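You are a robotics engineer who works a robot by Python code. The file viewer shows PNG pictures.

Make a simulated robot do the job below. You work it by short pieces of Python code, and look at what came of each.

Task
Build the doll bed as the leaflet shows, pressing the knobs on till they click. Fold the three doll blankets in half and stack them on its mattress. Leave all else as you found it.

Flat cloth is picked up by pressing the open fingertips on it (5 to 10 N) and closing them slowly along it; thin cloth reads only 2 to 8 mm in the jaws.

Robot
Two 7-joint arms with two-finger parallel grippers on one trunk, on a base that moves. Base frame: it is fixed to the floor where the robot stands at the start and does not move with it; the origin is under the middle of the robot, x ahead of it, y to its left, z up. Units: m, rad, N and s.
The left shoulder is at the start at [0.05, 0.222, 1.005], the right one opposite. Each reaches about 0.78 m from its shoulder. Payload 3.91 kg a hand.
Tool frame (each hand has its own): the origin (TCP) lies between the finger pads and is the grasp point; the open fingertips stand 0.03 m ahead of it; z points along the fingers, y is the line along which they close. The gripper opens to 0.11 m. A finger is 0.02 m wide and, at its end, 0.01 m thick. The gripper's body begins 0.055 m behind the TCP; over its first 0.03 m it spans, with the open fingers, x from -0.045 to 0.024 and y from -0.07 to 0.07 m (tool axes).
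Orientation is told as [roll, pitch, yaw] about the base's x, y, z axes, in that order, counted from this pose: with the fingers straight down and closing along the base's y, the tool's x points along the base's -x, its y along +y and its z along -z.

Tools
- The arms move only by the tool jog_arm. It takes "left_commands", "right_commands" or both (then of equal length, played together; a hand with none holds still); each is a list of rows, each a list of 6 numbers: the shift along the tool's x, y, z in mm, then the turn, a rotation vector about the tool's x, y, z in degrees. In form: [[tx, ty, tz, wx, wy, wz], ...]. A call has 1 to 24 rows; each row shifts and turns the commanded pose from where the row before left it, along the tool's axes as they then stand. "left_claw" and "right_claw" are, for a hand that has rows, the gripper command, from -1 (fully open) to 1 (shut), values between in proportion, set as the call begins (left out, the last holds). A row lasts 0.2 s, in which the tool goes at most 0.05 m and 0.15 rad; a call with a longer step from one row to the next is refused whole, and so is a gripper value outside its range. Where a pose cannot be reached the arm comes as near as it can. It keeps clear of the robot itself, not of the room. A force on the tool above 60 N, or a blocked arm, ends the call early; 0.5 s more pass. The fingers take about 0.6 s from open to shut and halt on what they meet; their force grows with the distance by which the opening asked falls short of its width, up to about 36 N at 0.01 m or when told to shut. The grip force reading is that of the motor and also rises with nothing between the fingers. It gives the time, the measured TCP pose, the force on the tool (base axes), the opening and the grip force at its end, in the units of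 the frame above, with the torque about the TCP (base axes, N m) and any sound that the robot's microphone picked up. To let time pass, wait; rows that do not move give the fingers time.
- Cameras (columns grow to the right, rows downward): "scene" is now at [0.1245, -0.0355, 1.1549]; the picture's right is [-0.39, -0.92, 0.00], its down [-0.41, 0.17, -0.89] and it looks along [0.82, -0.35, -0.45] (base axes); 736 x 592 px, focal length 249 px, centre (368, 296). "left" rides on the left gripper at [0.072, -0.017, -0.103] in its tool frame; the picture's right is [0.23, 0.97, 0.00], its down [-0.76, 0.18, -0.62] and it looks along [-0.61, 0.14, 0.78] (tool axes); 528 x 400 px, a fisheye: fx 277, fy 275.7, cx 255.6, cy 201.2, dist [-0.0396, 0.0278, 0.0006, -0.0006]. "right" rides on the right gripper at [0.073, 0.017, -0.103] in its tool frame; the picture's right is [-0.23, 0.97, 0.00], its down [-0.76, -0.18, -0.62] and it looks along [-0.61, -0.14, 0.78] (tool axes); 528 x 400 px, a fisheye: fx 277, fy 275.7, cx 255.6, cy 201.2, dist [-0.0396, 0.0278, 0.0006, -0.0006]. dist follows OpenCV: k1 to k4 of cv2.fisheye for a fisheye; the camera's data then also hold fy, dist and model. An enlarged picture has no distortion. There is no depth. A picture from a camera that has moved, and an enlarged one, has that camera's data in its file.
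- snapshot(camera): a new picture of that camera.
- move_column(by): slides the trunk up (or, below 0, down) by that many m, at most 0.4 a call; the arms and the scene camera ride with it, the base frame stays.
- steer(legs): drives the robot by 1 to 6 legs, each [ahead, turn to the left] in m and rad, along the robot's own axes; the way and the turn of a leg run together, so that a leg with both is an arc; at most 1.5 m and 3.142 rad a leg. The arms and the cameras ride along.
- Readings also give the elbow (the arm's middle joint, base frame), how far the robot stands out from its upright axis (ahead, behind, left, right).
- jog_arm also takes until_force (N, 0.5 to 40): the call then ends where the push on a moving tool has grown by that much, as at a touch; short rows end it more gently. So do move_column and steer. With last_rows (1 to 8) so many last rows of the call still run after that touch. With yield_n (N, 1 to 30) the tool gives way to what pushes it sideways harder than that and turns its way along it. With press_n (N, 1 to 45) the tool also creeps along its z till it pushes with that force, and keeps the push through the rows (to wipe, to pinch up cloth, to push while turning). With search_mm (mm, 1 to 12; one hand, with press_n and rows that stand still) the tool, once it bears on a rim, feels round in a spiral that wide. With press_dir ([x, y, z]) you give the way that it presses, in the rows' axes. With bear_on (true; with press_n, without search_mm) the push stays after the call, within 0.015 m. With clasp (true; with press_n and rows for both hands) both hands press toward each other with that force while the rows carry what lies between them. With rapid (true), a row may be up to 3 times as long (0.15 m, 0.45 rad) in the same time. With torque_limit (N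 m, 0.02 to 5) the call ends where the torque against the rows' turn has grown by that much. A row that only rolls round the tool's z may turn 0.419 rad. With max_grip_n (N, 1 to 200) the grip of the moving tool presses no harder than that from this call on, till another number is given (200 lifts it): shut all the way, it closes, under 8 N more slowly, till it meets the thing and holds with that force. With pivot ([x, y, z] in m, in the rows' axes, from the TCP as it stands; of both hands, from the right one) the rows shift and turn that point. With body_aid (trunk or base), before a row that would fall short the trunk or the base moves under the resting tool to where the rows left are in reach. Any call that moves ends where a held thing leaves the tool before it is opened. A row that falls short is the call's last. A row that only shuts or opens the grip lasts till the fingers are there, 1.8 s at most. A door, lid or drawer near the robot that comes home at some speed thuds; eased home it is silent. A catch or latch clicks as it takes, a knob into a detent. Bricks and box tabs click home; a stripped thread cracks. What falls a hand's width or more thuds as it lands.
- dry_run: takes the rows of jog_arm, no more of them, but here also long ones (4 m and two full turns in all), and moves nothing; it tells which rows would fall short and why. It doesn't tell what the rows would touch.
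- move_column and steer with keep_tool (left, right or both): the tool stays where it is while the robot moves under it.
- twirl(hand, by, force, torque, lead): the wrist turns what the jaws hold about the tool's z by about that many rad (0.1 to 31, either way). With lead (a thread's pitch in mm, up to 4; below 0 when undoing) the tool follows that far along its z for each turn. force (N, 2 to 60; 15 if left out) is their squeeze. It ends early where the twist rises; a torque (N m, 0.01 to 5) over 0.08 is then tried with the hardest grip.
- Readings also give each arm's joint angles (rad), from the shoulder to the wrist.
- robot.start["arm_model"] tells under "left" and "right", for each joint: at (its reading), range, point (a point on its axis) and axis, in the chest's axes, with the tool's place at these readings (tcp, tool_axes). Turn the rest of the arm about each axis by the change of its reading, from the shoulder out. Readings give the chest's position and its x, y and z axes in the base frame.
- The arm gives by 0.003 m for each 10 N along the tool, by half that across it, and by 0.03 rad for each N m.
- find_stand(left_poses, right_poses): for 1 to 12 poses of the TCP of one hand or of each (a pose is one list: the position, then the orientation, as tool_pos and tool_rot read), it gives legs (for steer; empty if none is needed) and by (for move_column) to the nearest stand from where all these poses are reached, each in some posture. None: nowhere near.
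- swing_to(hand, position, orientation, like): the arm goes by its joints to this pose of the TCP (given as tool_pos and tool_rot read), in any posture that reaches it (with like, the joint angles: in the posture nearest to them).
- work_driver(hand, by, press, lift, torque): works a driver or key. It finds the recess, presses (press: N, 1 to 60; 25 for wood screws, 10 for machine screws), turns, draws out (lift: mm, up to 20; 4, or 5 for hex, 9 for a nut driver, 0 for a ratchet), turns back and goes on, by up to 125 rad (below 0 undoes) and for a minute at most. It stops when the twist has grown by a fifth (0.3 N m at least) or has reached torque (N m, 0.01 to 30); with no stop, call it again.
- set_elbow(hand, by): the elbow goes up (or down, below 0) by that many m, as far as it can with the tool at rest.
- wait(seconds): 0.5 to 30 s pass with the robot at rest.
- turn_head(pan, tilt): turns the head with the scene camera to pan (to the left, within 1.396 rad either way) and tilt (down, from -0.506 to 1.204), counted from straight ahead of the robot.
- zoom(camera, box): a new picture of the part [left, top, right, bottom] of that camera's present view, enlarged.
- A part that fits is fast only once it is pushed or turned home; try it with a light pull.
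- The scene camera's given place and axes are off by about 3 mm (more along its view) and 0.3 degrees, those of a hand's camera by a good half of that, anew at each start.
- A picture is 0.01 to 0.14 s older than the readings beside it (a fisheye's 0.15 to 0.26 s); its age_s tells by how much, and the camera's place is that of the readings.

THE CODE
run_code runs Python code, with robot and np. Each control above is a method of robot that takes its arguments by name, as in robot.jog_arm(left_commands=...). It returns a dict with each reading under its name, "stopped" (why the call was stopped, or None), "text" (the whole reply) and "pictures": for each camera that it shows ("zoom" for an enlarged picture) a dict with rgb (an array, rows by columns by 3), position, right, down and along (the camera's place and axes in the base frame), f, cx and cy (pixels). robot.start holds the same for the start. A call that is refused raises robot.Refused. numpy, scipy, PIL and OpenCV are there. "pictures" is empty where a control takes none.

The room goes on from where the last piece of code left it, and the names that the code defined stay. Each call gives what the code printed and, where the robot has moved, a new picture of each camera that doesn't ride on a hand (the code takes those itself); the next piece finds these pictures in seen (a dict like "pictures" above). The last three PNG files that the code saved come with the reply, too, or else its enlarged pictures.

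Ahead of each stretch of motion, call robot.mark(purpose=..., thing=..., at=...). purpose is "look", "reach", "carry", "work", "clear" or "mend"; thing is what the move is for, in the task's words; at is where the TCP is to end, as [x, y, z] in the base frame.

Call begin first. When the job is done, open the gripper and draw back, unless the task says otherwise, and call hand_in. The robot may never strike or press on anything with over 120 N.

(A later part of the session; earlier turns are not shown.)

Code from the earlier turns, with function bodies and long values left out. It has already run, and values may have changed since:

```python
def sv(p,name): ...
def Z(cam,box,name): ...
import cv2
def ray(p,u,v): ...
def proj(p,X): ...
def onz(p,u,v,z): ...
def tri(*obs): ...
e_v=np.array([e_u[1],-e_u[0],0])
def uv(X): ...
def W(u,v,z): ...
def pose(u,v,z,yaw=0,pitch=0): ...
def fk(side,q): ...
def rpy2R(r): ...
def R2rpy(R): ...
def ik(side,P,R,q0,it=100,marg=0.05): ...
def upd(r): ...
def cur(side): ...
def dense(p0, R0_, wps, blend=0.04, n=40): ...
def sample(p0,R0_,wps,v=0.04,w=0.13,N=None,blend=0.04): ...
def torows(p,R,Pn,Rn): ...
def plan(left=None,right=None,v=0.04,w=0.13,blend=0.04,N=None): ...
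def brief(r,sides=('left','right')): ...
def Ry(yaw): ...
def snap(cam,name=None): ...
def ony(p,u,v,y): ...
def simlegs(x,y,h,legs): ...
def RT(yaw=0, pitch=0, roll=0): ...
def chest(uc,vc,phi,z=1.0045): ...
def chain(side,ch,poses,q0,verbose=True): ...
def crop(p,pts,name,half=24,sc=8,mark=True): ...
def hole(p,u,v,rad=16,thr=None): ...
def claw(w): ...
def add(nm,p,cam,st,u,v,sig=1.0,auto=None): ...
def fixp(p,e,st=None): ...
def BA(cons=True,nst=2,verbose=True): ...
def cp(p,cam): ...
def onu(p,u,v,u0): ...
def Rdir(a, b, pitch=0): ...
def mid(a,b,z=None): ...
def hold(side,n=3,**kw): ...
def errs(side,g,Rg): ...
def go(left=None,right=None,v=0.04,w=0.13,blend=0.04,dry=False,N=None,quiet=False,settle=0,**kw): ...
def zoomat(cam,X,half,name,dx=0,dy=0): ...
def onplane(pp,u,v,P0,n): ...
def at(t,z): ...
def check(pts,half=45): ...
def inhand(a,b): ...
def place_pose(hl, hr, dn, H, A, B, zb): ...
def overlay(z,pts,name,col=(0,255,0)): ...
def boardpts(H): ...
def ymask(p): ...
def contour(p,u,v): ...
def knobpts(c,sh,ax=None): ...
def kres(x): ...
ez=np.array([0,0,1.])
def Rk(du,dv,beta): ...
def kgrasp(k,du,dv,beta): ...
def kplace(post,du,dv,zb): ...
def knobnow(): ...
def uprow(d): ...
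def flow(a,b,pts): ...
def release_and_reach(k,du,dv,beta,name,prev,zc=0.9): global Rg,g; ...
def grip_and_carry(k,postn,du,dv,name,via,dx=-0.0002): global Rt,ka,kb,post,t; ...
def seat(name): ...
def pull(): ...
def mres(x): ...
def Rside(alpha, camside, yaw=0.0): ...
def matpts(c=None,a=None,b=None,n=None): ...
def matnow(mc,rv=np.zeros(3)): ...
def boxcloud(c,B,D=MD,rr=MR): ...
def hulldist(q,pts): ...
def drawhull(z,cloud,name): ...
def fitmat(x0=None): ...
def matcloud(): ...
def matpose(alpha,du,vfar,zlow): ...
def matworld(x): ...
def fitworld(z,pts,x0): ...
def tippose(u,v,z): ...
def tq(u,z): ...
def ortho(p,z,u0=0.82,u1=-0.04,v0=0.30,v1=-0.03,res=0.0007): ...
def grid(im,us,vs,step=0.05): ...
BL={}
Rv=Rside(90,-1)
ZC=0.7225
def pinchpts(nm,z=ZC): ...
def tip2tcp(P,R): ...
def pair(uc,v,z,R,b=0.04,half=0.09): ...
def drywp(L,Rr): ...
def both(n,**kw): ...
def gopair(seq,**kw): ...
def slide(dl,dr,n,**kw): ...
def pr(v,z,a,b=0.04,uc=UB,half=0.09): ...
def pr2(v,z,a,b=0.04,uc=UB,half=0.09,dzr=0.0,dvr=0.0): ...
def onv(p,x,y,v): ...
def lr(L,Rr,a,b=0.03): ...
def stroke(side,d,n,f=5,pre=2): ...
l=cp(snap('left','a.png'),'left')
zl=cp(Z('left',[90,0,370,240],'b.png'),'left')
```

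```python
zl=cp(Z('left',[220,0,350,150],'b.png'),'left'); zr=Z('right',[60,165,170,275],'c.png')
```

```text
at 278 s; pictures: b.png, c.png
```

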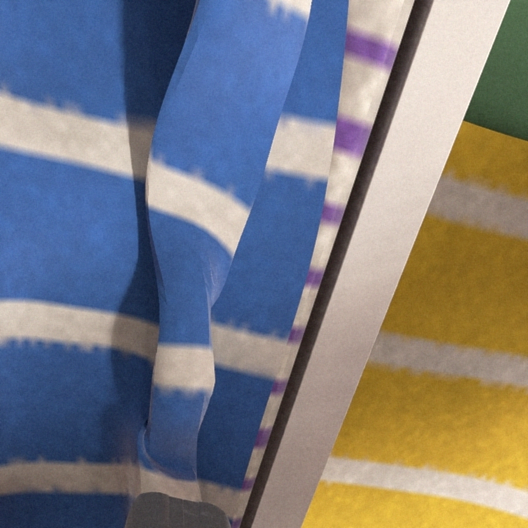

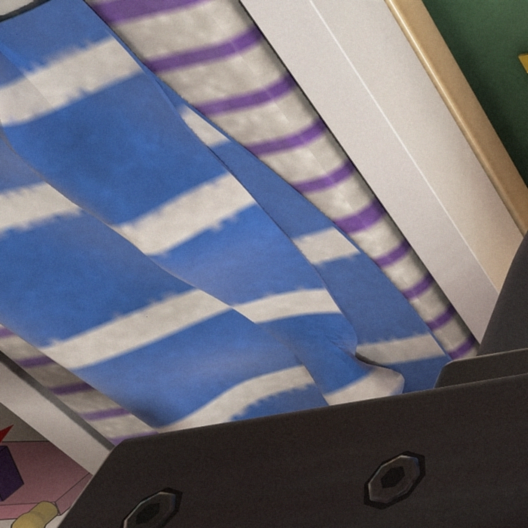

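```python
for n,a,b in [('a3',(148,178),(243,312)),('h3',(243,230),(335,298)),('h2',(214,368),(402,385)),('b3',(332,152),(350,238)),('b2',(289,358),(440,345))]:
    X,e=tri((zl,*a),(zr,*b)); print(n,uv(X),e)
for n,q,h in [('a2',(157,365),0.80),('h2',(214,368),0.79),('h1',(198,490),0.785),('a1',(142,470),0.798),('b1',(248,500),0.783),('ff3',(125,145),0.786),('ff2',(130,332),0.786)]:
    print(n,uv(onz(zl,*q,h)))
for q in [(163,30),(161,80),(163,135),(166,161)]: print('fold',uv(onz(l,*q,0.792)))
```

```text
a3 [0.5638 0.3425 0.7916] [0.0006, 0.0006]
h3 [0.5693 0.3155 0.7862] [0.0003, 0.0003]
h2 [0.6061 0.3126 0.7911] [0.003, 0.003]
b3 [0.5482 0.2983 0.7844] [0.0003, 0.0003]
b2 [0.5971 0.2928 0.7868] [0.0003, 0.0003]
a2 [0.604  0.3313 0.8   ]
h2 [0.6038 0.3143 0.79  ]
h1 [0.6442 0.3082 0.785 ]
a1 [0.636  0.3289 0.798 ]
b1 [0.6448 0.2902 0.783 ]
ff3 [0.5584 0.3499 0.786 ]
ff2 [0.6007 0.3402 0.786 ]
fold [0.5697 0.4062 0.792 ]
fold [0.61   0.4026 0.792 ]
fold [0.6584 0.3966 0.792 ]
fold [0.684  0.3923 0.792 ]
at 278 s; pictures: none, as the robot has not moved
```

```python
robot.mark(purpose='mend',thing='blue doll blanket',at=[float(x) for x in W(0.615,0.334,0.815)])
r=go(left=[(tip2tcp(W(0.616,0.333,0.81),Rv),Rv,0.01),(tip2tcp(W(0.615,0.3345,0.7865),Rv),Rv)],v=0.014,left_claw=claw(0.021),settle=1)
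r=hold('left',5,press_n=6)
zl=cp(Z('left',[120,0,400,220],'b.png'),'left')
```

```text
t 280.3 stopped: None
  left uv [0.6157 0.3349 0.8199] rot [-0.002 -0.003 -0.189] F [3.2, -0.4, 9.0] T [0.16, 0.12, 0.14] w 0.0211 gf 0.2 q [1.639, 0.466, -1.705, 1.229, -1.482, 1.496, -0.988]
  >> left joints allow a turn about the tool's z of: [1.92, -4.014]
  >> stops so far: 1
t 281.5 stopped: None
  left uv [0.6149 0.3345 0.8151] rot [ 0.     0.    -0.188] F [0.1, -0.3, 5.9] T [0.22, -0.01, 0.08] w 0.0211 gf 0.7 q [1.63, 0.466, -1.707, 1.23, -1.484, 1.487, -0.988]
  >> left joints allow a turn about the tool's z of: [1.92, -4.014]
  >> stops so far: 1
at 282 s; pictures: scene, b.png
```

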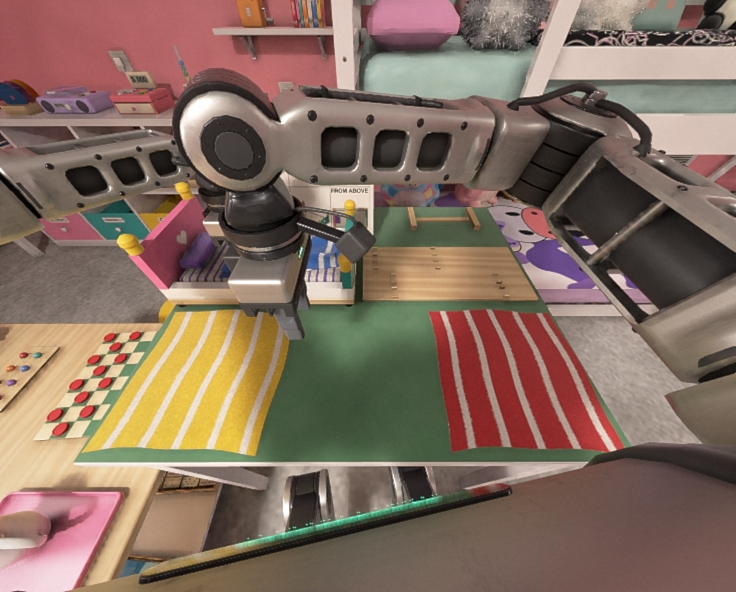

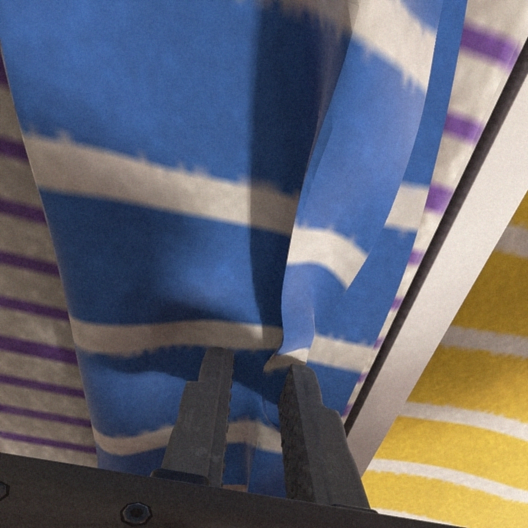

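```python
p,R=cur('left'); x=R.T@(-0.011*e_v)*1000
r=upd(robot.jog_arm(left_commands=[[float(x[0]),float(x[1]),float(x[2]),0,0,0]]+[[0]*6]*4,left_claw=claw(0.044),press_n=6)); brief(r,['left'])
zl=cp(Z('left',[120,0,400,220],'b.png'),'left')
```

```text
t 282.7 stopped: None
  left uv [0.6144 0.3246 0.8151] rot [-0.002  0.002 -0.188] F [-0.8, -1.6, 6.1] T [0.07, 0.01, 0.11] w 0.0439 gf 0.0 q [1.634, 0.499, -1.707, 1.297, -1.487, 1.482, -0.955]
  >> left joints allow a turn about the tool's z of: [1.92, -4.014]
  >> stops so far: 1
at 283 s; pictures: scene, b.png
```

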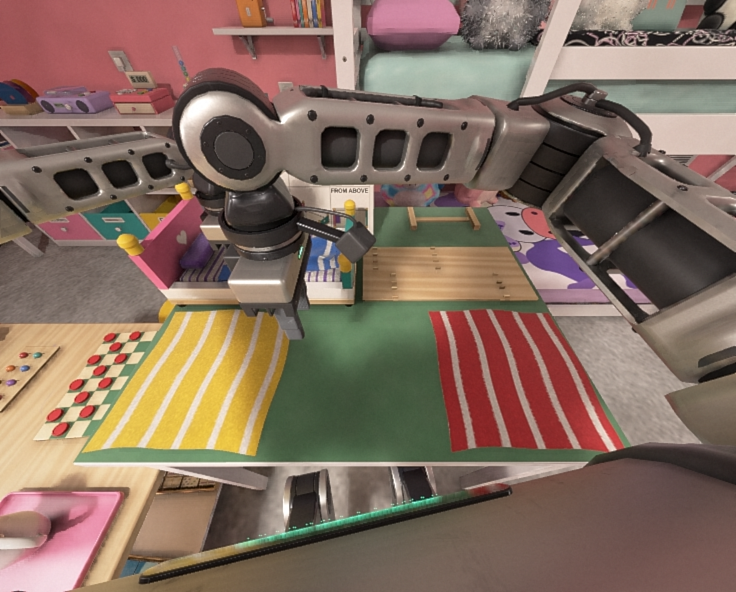

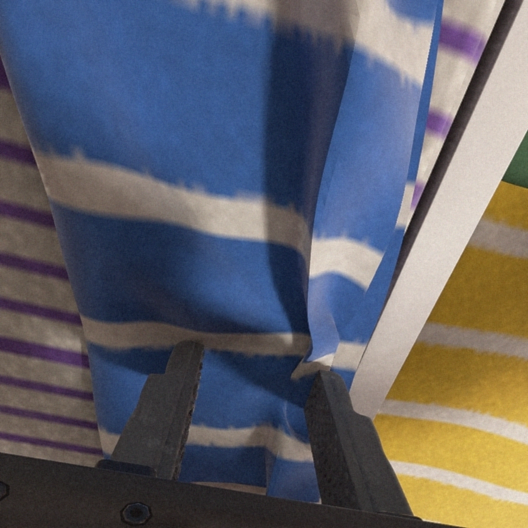

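```python
for n,q,h in [('bot',(440,30),.783),('bot',(414,205),.783),('bot',(365,355),.783),('top',(425,70),.784),('top',(378,265),.785),('fold',(50,185),.79),('fold',(85,332),.79),('fold',(105,442),.79),('apex3',(308,255),.795),('apex4',(352,20),.80)]:
    print(n,uv(onz(zl,*q,h)))
zr=Z('right',[50,160,190,300],'c.png')
zl2=cp(Z('left',[250,80,370,210],'b.png'),'left')
```

```text
bot [0.5114 0.3029 0.783 ]
bot [0.546  0.2912 0.783 ]
bot [0.5955 0.2854 0.783 ]
top [0.5188 0.3032 0.784 ]
top [0.564  0.2953 0.785 ]
fold [0.5651 0.3967 0.79  ]
fold [0.6075 0.3891 0.79  ]
fold [0.6575 0.3829 0.79  ]
apex3 [0.5647 0.3206 0.795 ]
apex4 [0.5186 0.3268 0.8   ]
at 283 s; pictures: c.png, b.png
```

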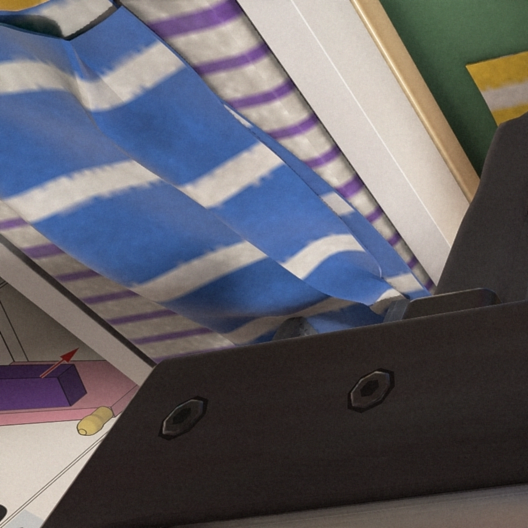

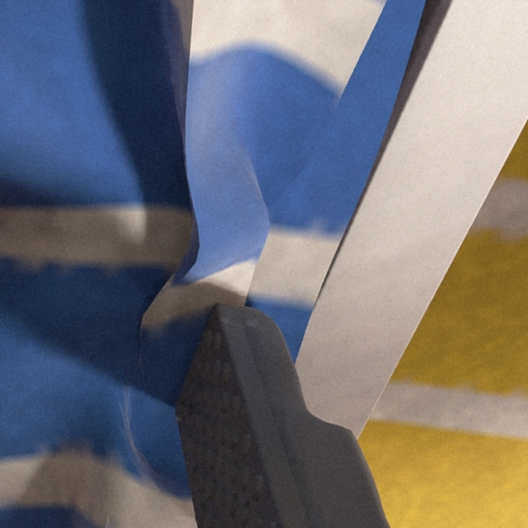

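```python
robot.mark(purpose='clear',thing='blue doll blanket',at=[float(x) for x in W(0.69,0.32,0.89)])
r=go(left=[(tip2tcp(W(0.617,0.3246,0.825),Rv),Rv,0.02),(tip2tcp(W(0.685,0.32,0.86),Rv),Rv)],v=0.025,settle=4)
l=cp(snap('left','a.png'),'left'); zl=cp(Z('left',[170,0,350,180],'b.png'),'left'); zr=Z('right',[50,160,190,300],'c.png')
```

```text
t 285.0 stopped: None
  left uv [0.6857 0.3193 0.8875] rot [ 0.002  0.    -0.197] F [0.1, -1.0, 0.9] T [0.19, 0.09, 0.14] w 0.0439 gf 0.1 q [1.749, 0.623, -1.656, 1.25, -1.44, 1.635, -1.129]
  >> left joints allow a turn about the tool's z of: [1.745, -4.189]
  >> stops so far: 1
at 285 s; pictures: scene, a.png, b.png, c.png
```

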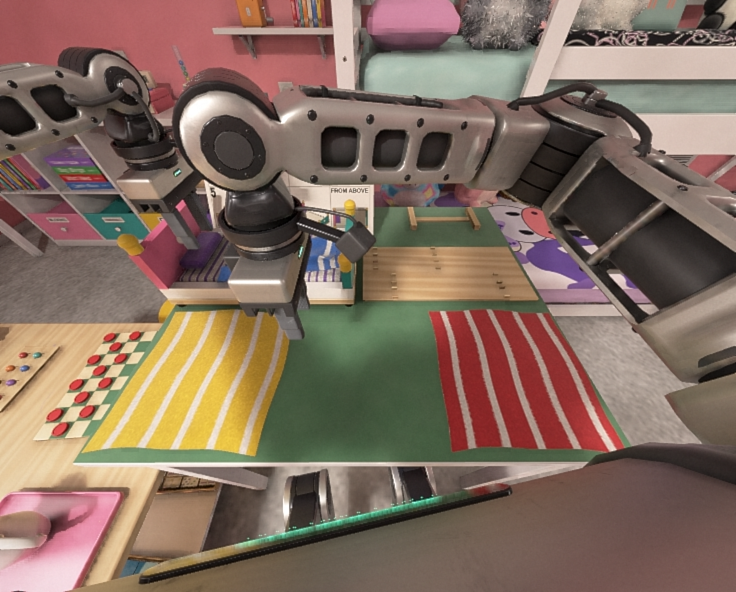

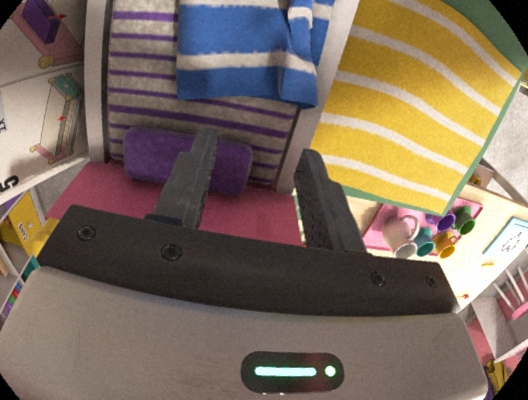

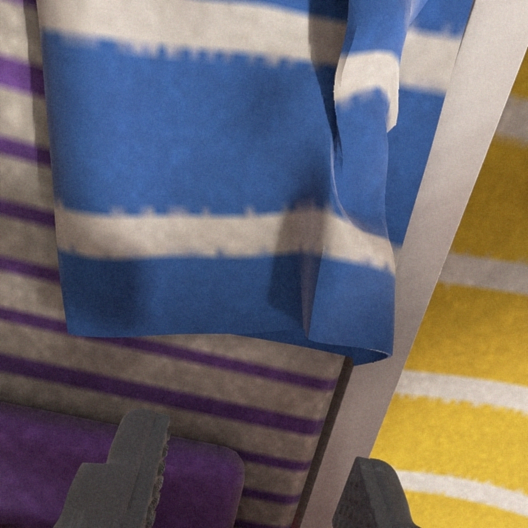

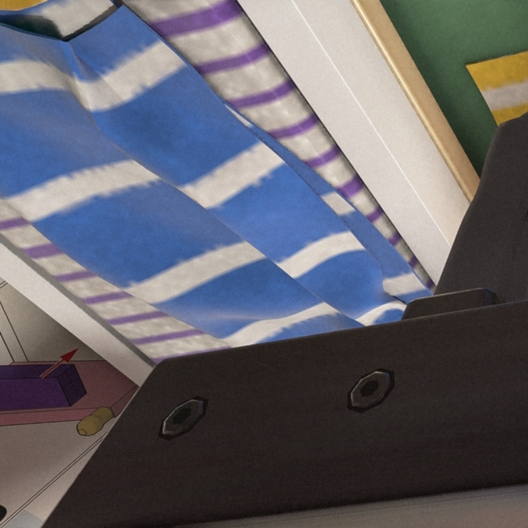

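```python
for n,q,h in [('S2 ridge far',(337,75),.795),('S2 ridge near',(398,80),.79),('S2 bot',(455,62),.781),('S2 fold',(42,5),.79),('S1 fold',(58,228),.79),('end fold',(68,335),.788),('S1 foot',(300,232),.786),('S1 apex',(325,232),.795),('S1 hem',(393,255),.783),('corner',(391,355),.783),('bcorner',(365,365),.781)]:
    print(n,uv(onz(zl,*q,h)))
zr2=Z('right',[0,130,130,260],'c.png')
```

```text
S2 ridge far [0.6059 0.3163 0.795 ]
S2 ridge near [0.6032 0.3002 0.79  ]
S2 bot [0.5958 0.2851 0.781 ]
S2 fold [0.609  0.3898 0.79  ]
S1 fold [0.6564 0.3849 0.79  ]
end fold [0.6874 0.3814 0.788 ]
S1 foot [0.6424 0.3151 0.786 ]
S1 apex [0.6396 0.309  0.795 ]
S1 hem [0.6424 0.2849 0.783 ]
corner [0.6716 0.2743 0.783 ]
bcorner [0.6774 0.2813 0.781 ]
at 285 s; pictures: c.png
```

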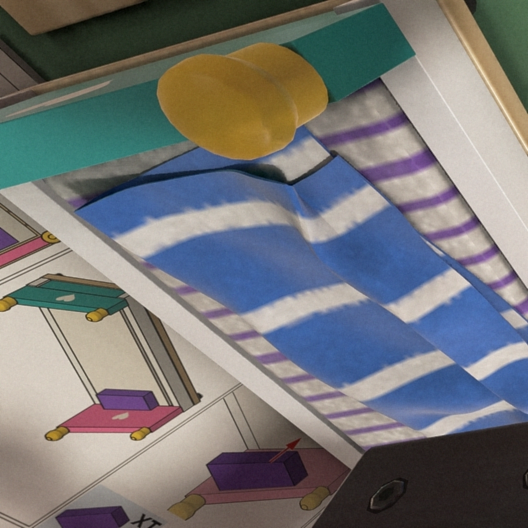

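```python
robot.mark(purpose='mend',thing='blue doll blanket',at=[float(x) for x in W(0.618,0.368,0.815)])
r=go(left=[(tip2tcp(W(0.62,0.338,0.815),Rv),Rv,0.02),(tip2tcp(W(0.618,0.338,0.7865),Rv),Rv)],v=0.016,left_claw=claw(0.002),settle=1)
r=stroke('left',0.030*e_v,7,f=4,pre=3)
zl=cp(Z('left',[130,0,410,230],'b.png'),'left'); zr=Z('right',[30,150,190,310],'c.png')
```

```text
t 287.2 stopped: None
  left uv [0.6178 0.3381 0.8163] rot [ 0.    -0.002 -0.19 ] F [0.3, -0.1, 0.4] T [-0.03, 0.23, 0.09] w 0.0 gf 20.7 q [1.62, 0.461, -1.684, 1.21, -1.499, 1.503, -1.004]
  >> left joints allow a turn about the tool's z of: [1.92, -4.014]
  >> stops so far: 1
t 289.8 stopped: None
  left uv [0.6179 0.3681 0.8138] rot [ 0.002  0.    -0.189] F [-0.2, 1.2, 4.0] T [0.01, 0.02, 0.01] w 0.0 gf 21.2 q [1.6, 0.351, -1.676, 0.983, -1.494, 1.508, -1.115]
  >> left joints allow a turn about the tool's z of: [1.745, -4.189]
  >> stops so far: 1
at 290 s; pictures: scene, b.png, c.png
```

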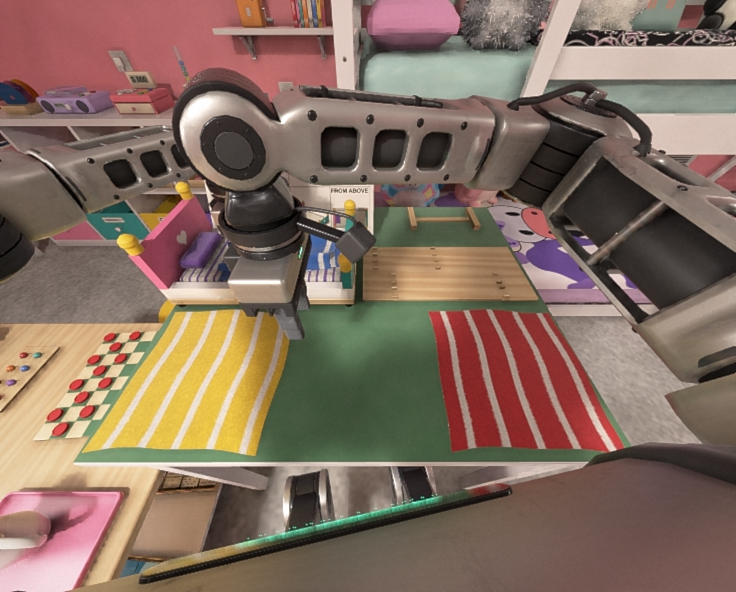

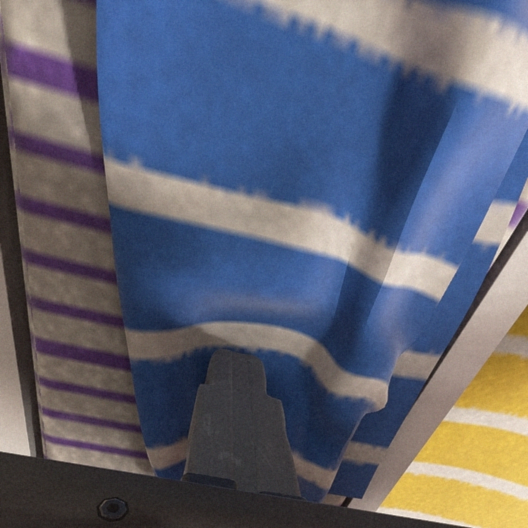

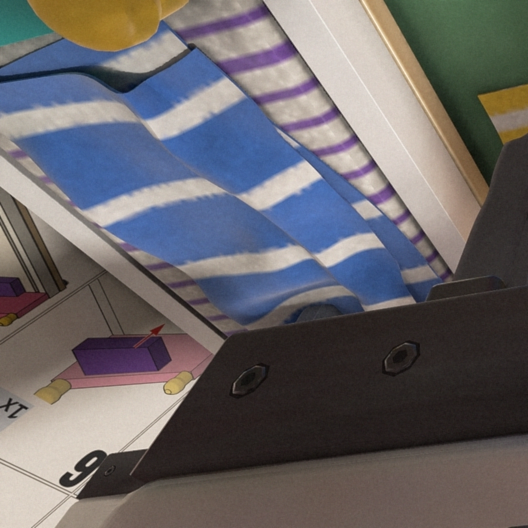

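```python
for n,q,h in [('S3 hem',(450,285),.784),('S3 bot',(503,228),.782),('S2 hem',(388,395),.785),('S2 bot',(425,365),.781),('S1 hem',(333,480),.784),('S1 bot',(373,455),.781),('S3 fold',(108,182),.792),('S2 fold',(130,345),.79),('S1 fold',(150,462),.79)]:
    print(n,uv(onz(zl,*q,h)))
robot.mark(purpose='clear',thing='blue doll blanket',at=[float(x) for x in W(0.66,0.34,0.90)])
r=go(left=[(tip2tcp(W(0.62,0.366,0.825),Rv),Rv,0.02),(tip2tcp(W(0.66,0.34,0.875),Rv),Rv)],v=0.025,settle=4,left_claw=claw(0.036))
l=cp(snap('left','a.png'),'left'); zl=cp(Z('left',[150,0,350,170],'b.png'),'left'); zr=Z('right',[30,150,190,310],'c.png')
```

```text
S3 hem [0.567  0.3032 0.784 ]
S3 bot [0.5479 0.2959 0.782 ]
S2 hem [0.6119 0.3029 0.785 ]
S2 bot [0.5974 0.2928 0.781 ]
S1 hem [0.6646 0.3047 0.784 ]
S1 bot [0.6468 0.2907 0.781 ]
S3 fold [0.5631 0.4168 0.792 ]
S2 fold [0.6114 0.4082 0.79  ]
S1 fold [0.6677 0.3955 0.79  ]
t 291.9 stopped: None
  left uv [0.6599 0.34   0.9032] rot [ 0.     0.    -0.189] F [-0.1, -1.4, 0.6] T [0.15, 0.1, -0.03] w 0.036 gf 0.0 q [1.754, 0.508, -1.625, 1.126, -1.442, 1.672, -1.124]
  >> left joints allow a turn about the tool's z of: [1.745, -4.189]
  >> stops so far: 1
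at 292 s; pictures: scene, a.png, b.png, c.png
```

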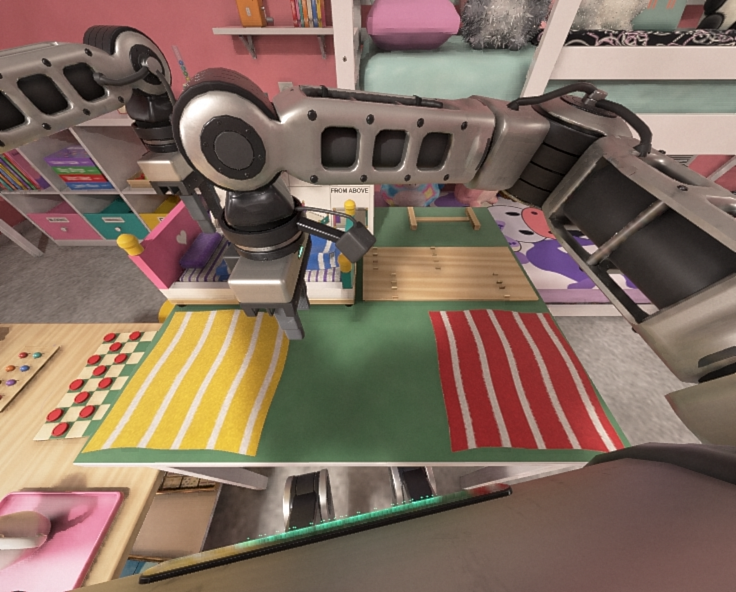

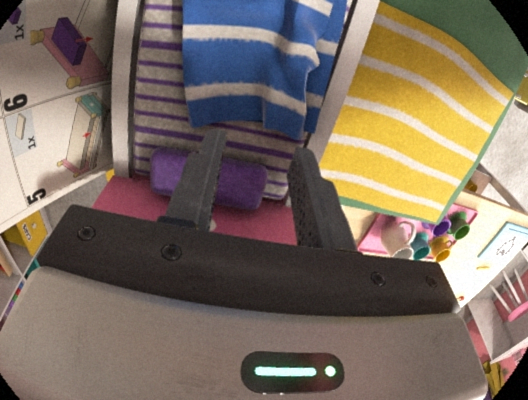

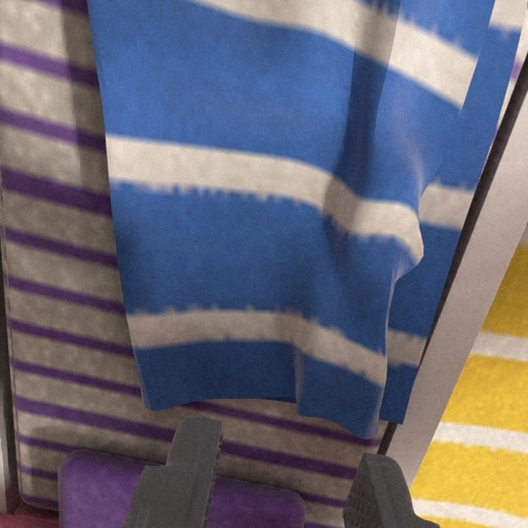

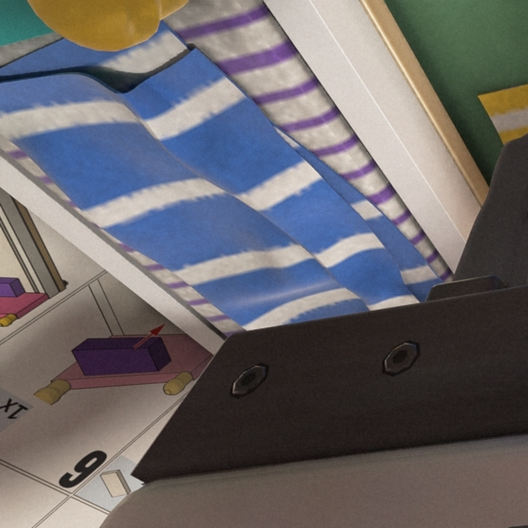

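```python
print(BL, ZC, [uv(x) for x in pinchpts('yellow')])
sc=zoomat('scene',W(0.65,0.12,0.72),125,'x.png')
im1,us,vs=ortho(sc,0.7215,u0=0.81,u1=0.50,v0=0.28,v1=-0.02,res=0.0005)
zl3=cp(Z('left',[300,0,527,227],'x.png'),'left')
im2,_,_=ortho(zl3,0.7215,u0=0.81,u1=0.50,v0=0.28,v1=-0.02,res=0.0005)
from PIL import Image
Image.fromarray(np.hstack([im1,im2])).save('a.png')
def hems(im,col,ulist):
    hsv=cv2.cvtColor(im,cv2.COLOR_RGB2HSV).astype(int)
    if col=='yellow': m=(hsv[...,0]>15)&(hsv[...,0]<32)&(hsv[...,1]>120)
    else: m=((hsv[...,0]<8)|(hsv[...,0]>170))&(hsv[...,1]>120)
    green=(hsv[...,0]>45)&(hsv[...,0]<90)&(hsv[...,1]>50)
    for u in ulist:
        j=int(np.argmin(abs(us-u))); idx=np.where(m[:,j])[0]
        if len(idx): print(round(u,3),'far',round(vs[idx[0]],4),'near',round(vs[idx[-1]],4),'mid',round((vs[idx[0]]+vs[idx[-1]])/2,4))
for im in (im1,im2):
    hems(im,'yellow',np.arange(0.545,0.78,0.015)); print()
```

```text
{'yellow': (np.float64(0.6551499999999919), np.float64(0.1309500000000052), np.float64(0.12570000000000536)), 'blue': (np.float64(0.3898499999999791), np.float64(0.1309500000000052), np.float64(0.12605000000000535)), 'red': (np.float64(0.12734999999996638), np.float64(0.1313000000000052), np.float64(0.12500000000000538))} 0.7225 [array([0.7451, 0.132 , 0.7225]), array([0.5651, 0.1267, 0.7225])]
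0.545 far 0.0895 near -0.0025 mid 0.0435
0.56 far 0.2265 near 0.0615 mid 0.144
0.575 far 0.241 near 0.0025 mid 0.1217
0.59 far 0.252 near 0.004 mid 0.128
0.605 far 0.233 near 0.108 mid 0.1705
0.62 far 0.2395 near 0.0055 mid 0.1225
0.635 far 0.251 near 0.005 mid 0.128
0.665 far 0.2595 near 0.005 mid 0.1322
0.68 far 0.2745 near 0.0055 mid 0.14
0.695 far 0.275 near 0.0065 mid 0.1407
0.71 far 0.255 near 0.0205 mid 0.1377
0.725 far 0.28 near 0.0075 mid 0.1437
0.74 far 0.28 near 0.007 mid 0.1435
0.755 far 0.28 near 0.136 mid 0.208
0.77 far 0.28 near 0.003 mid 0.1415

0.545 far 0.0915 near 0.001 mid 0.0462
0.56 far 0.244 near 0.0665 mid 0.1552
0.575 far 0.244 near 0.0055 mid 0.1247
0.59 far 0.244 near 0.008 mid 0.126
0.605 far 0.234 near 0.12 mid 0.177
0.62 far 0.244 near 0.0075 mid 0.1257
0.635 far 0.2445 near 0.009 mid 0.1267
0.665 far 0.245 near 0.0065 mid 0.1257
0.68 far 0.245 near 0.0085 mid 0.1267
0.695 far 0.0845 near -0.02 mid 0.0322
0.71 far 0.2445 near 0.026 mid 0.1352
0.725 far 0.2445 near 0.0115 mid 0.128
0.74 far 0.2425 near 0.0105 mid 0.1265
0.755 far 0.227 near 0.14 mid 0.1835
0.77 far 0.207 near 0.007 mid 0.107
at 292 s; pictures: x.png, a.png
```

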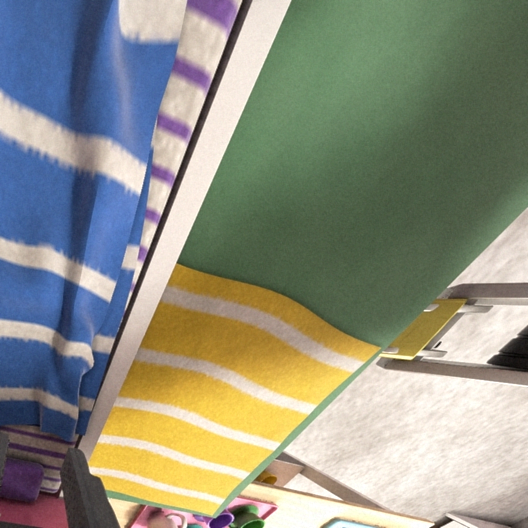

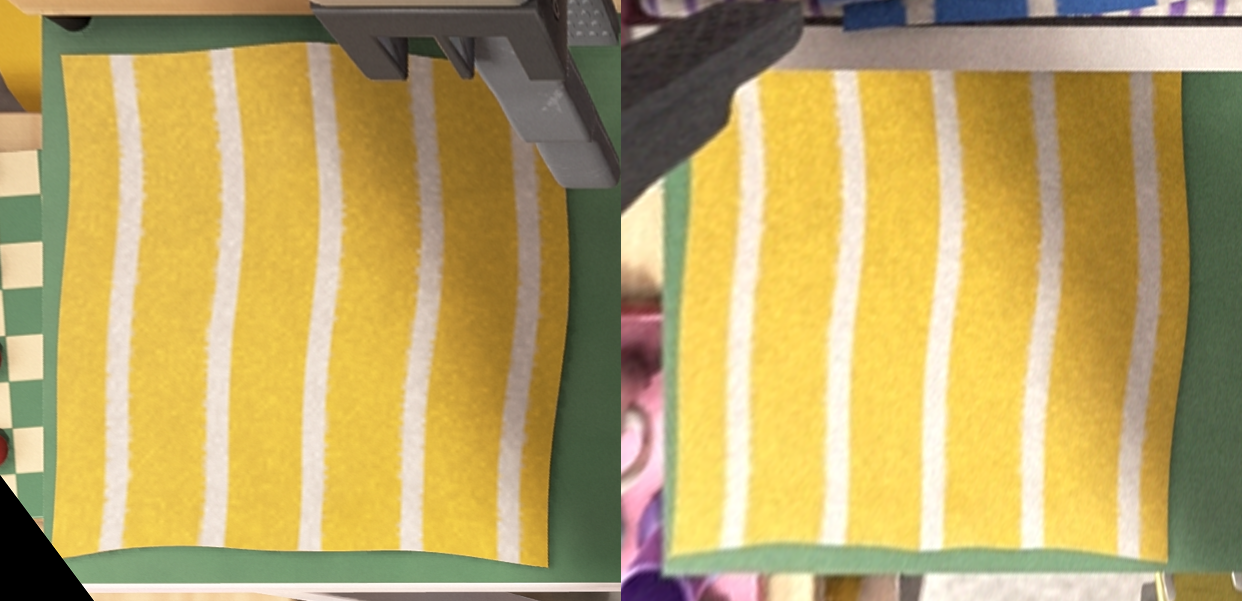

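```python
PL,PR=W(0.742,0.131,0.7232),W(0.562,0.126,0.7232)
Lw=[(tip2tcp(W(0.70,0.22,0.868),Rv),Rv,0.04),(tip2tcp(PL+0.05*ez,Rv),Rv,0.03),(tip2tcp(PL,Rv),Rv)]
Rw=[(tip2tcp(W(0.52,0.128,0.83),Rv),Rv,0.04),(tip2tcp(PR+0.04*ez,Rv),Rv,0.03),(tip2tcp(PR,Rv),Rv)]
go(left=Lw,right=Rw,dry=True)
robot.mark(purpose='reach',thing='yellow doll blanket',at=[float(x) for x in tip2tcp(PL,Rv)])
r=go(left=Lw,right=Rw,v=0.03,settle=1,left_claw=claw(0.036),right_claw=claw(0.036))
r=both(6,press_n=8)
zl=cp(Z('left',[60,0,460,260],'b.png'),'left'); zr=Z('right',[60,0,460,260],'c.png')
```

```text
10 rows; every row is in reach
t 294.7 stopped: None
  left uv [0.7425 0.1314 0.7517] rot [ 0.002  0.    -0.189] F [0.9, -0.6, 0.4] T [0.04, 0.28, 0.25] w 0.036 gf 0.0 q [1.527, 1.271, -1.777, 2.04, -1.696, 1.358, -0.962]
  right uv [0.5623 0.126  0.7532] rot [ 0.002 -0.002 -0.195] F [-0.3, -0.5, 2.6] T [-0.01, -0.08, 0.02] w 0.0365 gf 0.0 q [1.421, -0.185, -1.663, 1.452, 1.433, -1.487, 0.26]
  >> left joints allow a turn about the tool's z of: [1.92, -3.84]
  >> right joints allow a turn about the tool's z of: [2.793, -3.142]
  >> stops so far: 1
t 296.1 stopped: None
  left uv [0.7423 0.1316 0.7512] rot [ 0.    -0.002 -0.189] F [1.5, 1.5, 8.5] T [-0.02, 0.17, 0.27] w 0.036 gf 0.0 q [1.524, 1.269, -1.777, 2.039, -1.7, 1.354, -0.96]
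  right uv [0.562  0.1259 0.7516] rot [ 0.    -0.002 -0.195] F [0.1, -0.8, 6.4] T [-0.02, 0.03, -0.07] w 0.0365 gf 0.1 q [1.417, -0.185, -1.667, 1.45, 1.429, -1.485, 0.26]
  >> left joints allow a turn about the tool's z of: [1.92, -3.84]
  >> right joints allow a turn about the tool's z of: [2.793, -3.142]
  >> stops so far: 1
at 296 s; pictures: scene, b.png, c.png
```

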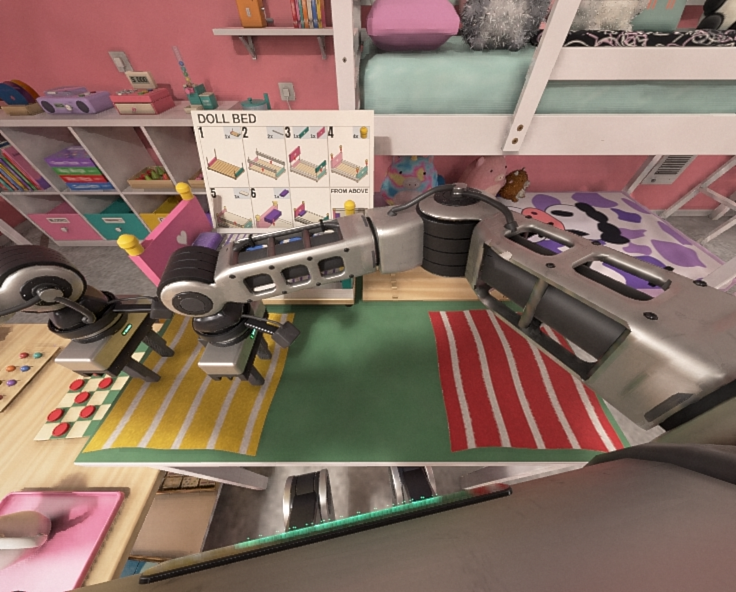

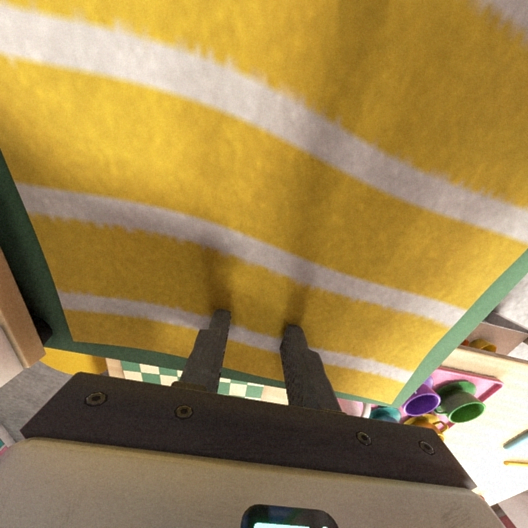

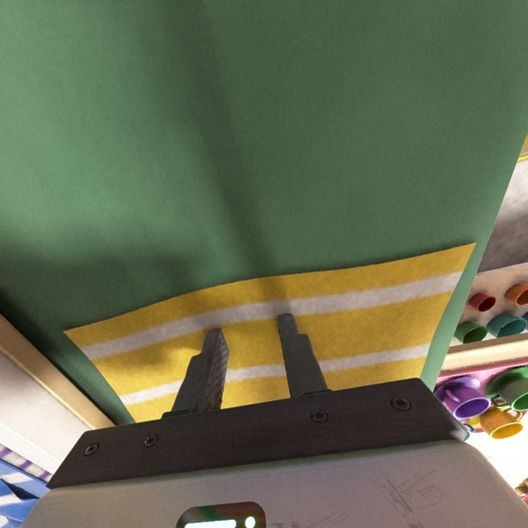

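```python
def hemv(pic,pts,h=0.7215): return [tuple(np.round(uv(onz(pic,*q,h))[:2],4)) for q in pts]
print('before R',hemv(zr,[(64,331),(88,353),(476,242),(468,262)]))
print('before L',hemv(zl,[(72,342),(58,300),(400,397),(412,372)]))
robot.mark(purpose='work',thing='yellow doll blanket',at=[float(x) for x in tip2tcp(PL,Rv)])
r=both(8,press_n=8,left_claw=1,right_claw=1,max_grip_n=30)
zl=cp(Z('left',[60,0,460,260],'b.png'),'left'); zr=Z('right',[60,0,460,260],'c.png')
z=zoomat('scene',W(0.65,0.12,0.72),125,'a.png')
```

```text
before R [(np.float64(0.5317), np.float64(0.2513)), (np.float64(0.5511), np.float64(0.248)), (np.float64(0.5373), np.float64(-0.0003)), (np.float64(0.5472), np.float64(0.0003))]
before L [(np.float64(0.7803), np.float64(0.254)), (np.float64(0.7496), np.float64(0.2541)), (np.float64(0.7757), np.float64(-0.0011)), (np.float64(0.7495), np.float64(0.0071))]
t 299.1 stopped: None
  left uv [0.742  0.1318 0.7512] rot [-0.003  0.    -0.194] F [-2.1, 0.8, 8.2] T [0.28, -0.15, 0.11] w 0.0022 gf 36.2 q [1.52, 1.271, -1.773, 2.039, -1.7, 1.353, -0.967]
  right uv [0.5625 0.125  0.7516] rot [-0.004 -0.007 -0.194] F [0.0, -1.1, 7.9] T [-0.01, 0.06, -0.05] w 0.0022 gf 35.9 q [1.417, -0.187, -1.667, 1.456, 1.422, -1.484, 0.264]
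  >> left joints allow a turn about the tool's z of: [1.92, -3.84]
  >> right joints allow a turn about the tool's z of: [2.793, -3.142]
  >> stops so far: 1
at 299 s; pictures: scene, b.png, c.png, a.png
```

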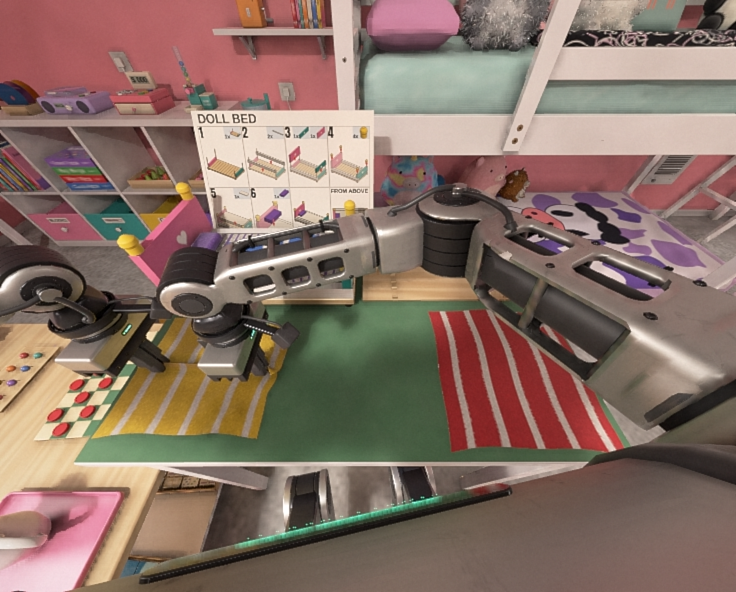

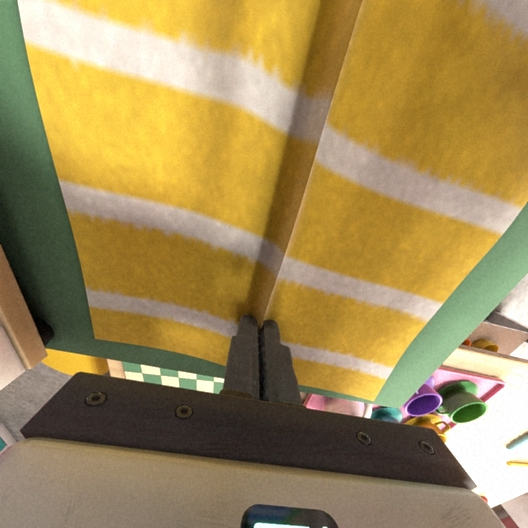

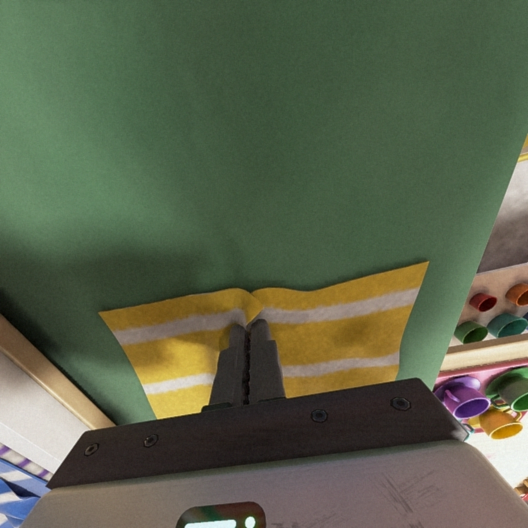

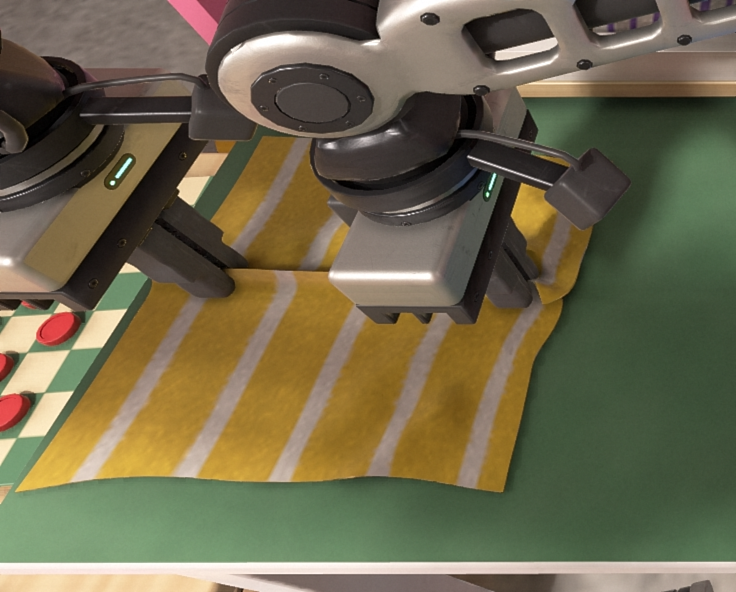

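```python
print('after R',hemv(zr,[(99,312),(116,338),(429,261),(416,295)]))
print('after L',hemv(zl,[(96,338),(87,297),(378,402),(391,374),(68,197),(437,313),(25,25)]))
print('scene near',hemv(z,[(16,490),(85,480),(187,477),(282,481),(378,476),(467,487),(503,492)]))
```

```text
after R [(np.float64(0.5263), np.float64(0.2189)), (np.float64(0.5458), np.float64(0.2201)), (np.float64(0.5418), np.float64(0.0212)), (np.float64(0.5607), np.float64(0.0241))]
after L [(np.float64(0.7722), np.float64(0.2379)), (np.float64(0.7427), np.float64(0.2372)), (np.float64(0.7853), np.float64(0.0145)), (np.float64(0.755), np.float64(0.0223)), (np.float64(0.693), np.float64(0.2346)), (np.float64(0.7041), np.float64(0.024)), (np.float64(0.6457), np.float64(0.2355))]
scene near [(np.float64(0.7849), np.float64(0.0188)), (np.float64(0.7533), np.float64(0.0233)), (np.float64(0.7024), np.float64(0.0247)), (np.float64(0.6534), np.float64(0.023)), (np.float64(0.6058), np.float64(0.0253)), (np.float64(0.559), np.float64(0.0204)), (np.float64(0.5403), np.float64(0.0181))]
at 299 s; pictures: none, as the robot has not moved
```

```python
def carry_seq(uc0):
    return [pr2(0.132,0.78,88,0.03,uc=uc0,dvr=-0.006),pr2(0.155,0.86,78,0.04,uc=uc0-0.025,dvr=-0.003),pr2(0.23,0.928,68,0.05,uc=0.59),pr2(0.35,0.938,60,0.05,uc=0.572),pr2(0.445,0.922,58,0.03,uc=0.566,dvr=0.006,dzr=-0.004)]
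def lay_seq(dz=0.0,dv=0.0,uc=0.565,dvr=0.008):
    return [pr2(0.438+dv,0.892+dz,57,0.012,uc=uc,dvr=dvr,dzr=-0.004),pr2(0.398+dv,0.880+dz,56,0.02,uc=uc,dvr=dvr,dzr=-0.004),pr2(0.364+dv,0.857+dz,54,0.02,uc=uc,dvr=dvr,dzr=-0.003),pr2(0.338+dv,0.828+dz,52,0.02,uc=uc,dvr=dvr),pr2(0.322+dv,0.806+dz,50,0.02,uc=uc,dvr=dvr)]
seq=carry_seq(0.652); s2=lay_seq()
drywp([x for x,y in seq+s2],[y for x,y in seq+s2])
```

```text
every row is in reach
at 299 s; pictures: scene
```

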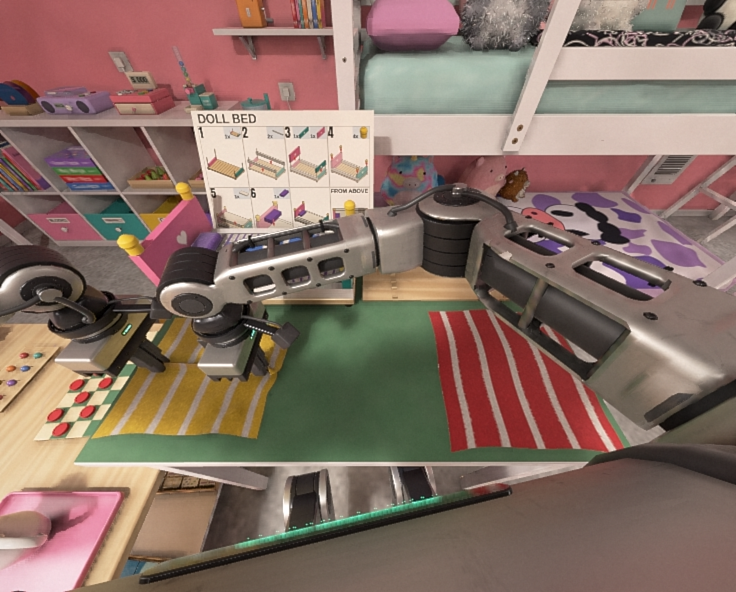

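```python
robot.mark(purpose='carry',thing='yellow doll blanket',at=[float(x) for x in s2[-1][0][0]])
r=gopair(seq,v=0.024,settle=3)
z=zoomat('scene',W(0.57,0.40,0.84),66,'a.png')
l=cp(snap('left','b.png'),'left'); r_=snap('right','c.png')
```

```text
t 304.0 stopped: None
  left uv [0.6564 0.4294 0.9434] rot [-0.559  0.    -0.189] F [-0.4, -0.9, 0.2] T [0.3, 0.22, 0.07] w 0.0022 gf 36.3 q [1.731, 0.538, -1.538, 1.196, -1.752, 1.236, -1.054]
  right uv [0.4775 0.437  0.9387] rot [-0.548  0.005 -0.185] F [0.3, 0.7, 0.0] T [0.0, -0.1, 0.19] w 0.0022 gf 36.0 q [1.749, -0.005, -1.566, 0.935, 1.216, -1.44, -0.449]
  >> left joints allow a turn about the tool's z of: [1.92, -4.014]
  >> right joints allow a turn about the tool's z of: [3.491, -2.443]
  >> stops so far: 1
at 304 s; pictures: scene, a.png, b.png, c.png
```

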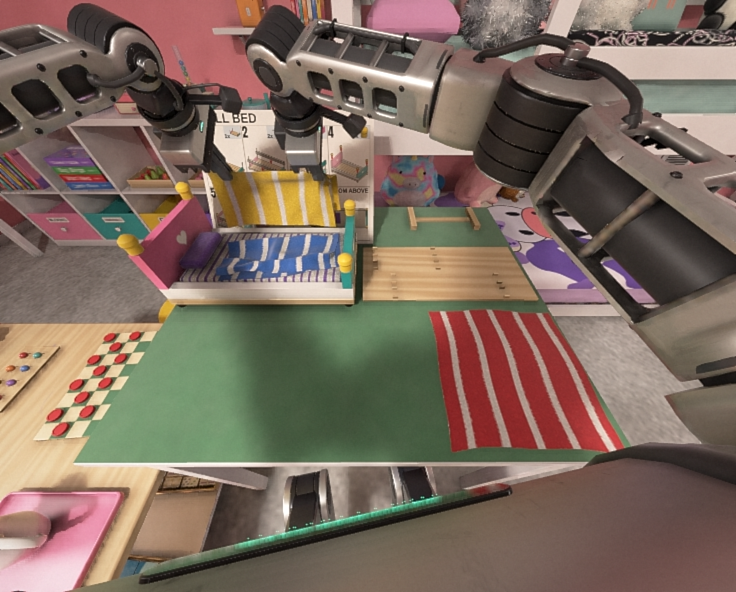

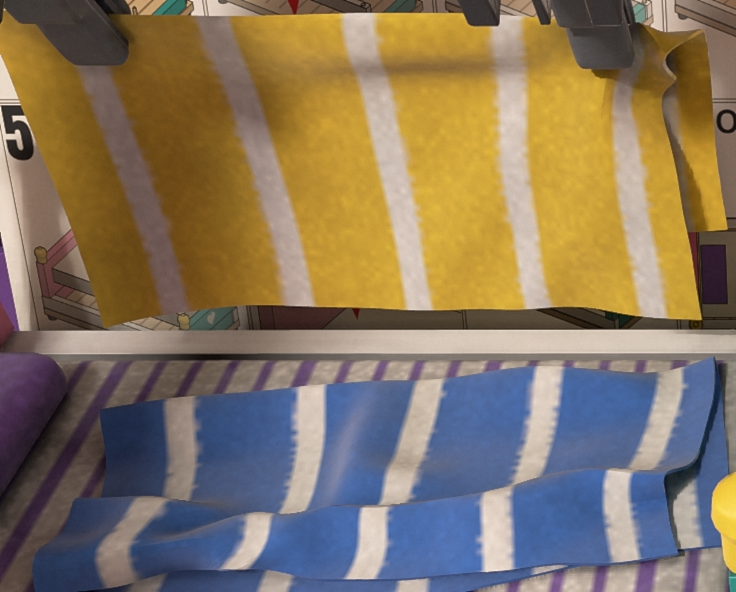

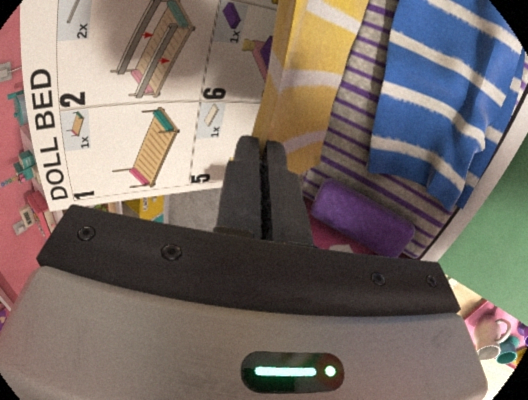

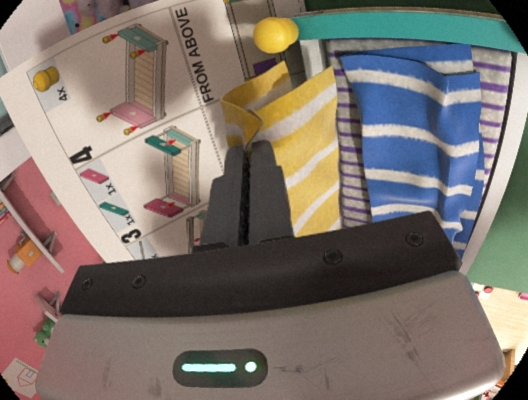

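```python
for n,a,pic,b in [('near R',(701,320),r_,(333,67)),('far R',(727,230),r_,(283,62)),('near L',(108,326),l,(315,170))]:
    X,e=tri((z,*a),(pic,*b)); print(n,uv(X),e)
zb=zoomat('scene',W(0.56,0.35,0.79),56,'a.png')
zlb=cp(Z('left',[340,0,527,220],'b.png'),'left'); zrb=Z('right',[320,30,510,230],'c.png')
```

```text
near R [0.4537 0.439  0.8052] [0.0013, 0.0013]
far R [0.4431 0.4711 0.8276] [0.0011, 0.0011]
near L [0.7037 0.4358 0.8049] [0.0042, 0.0042]
at 304 s; pictures: a.png, b.png, c.png
```

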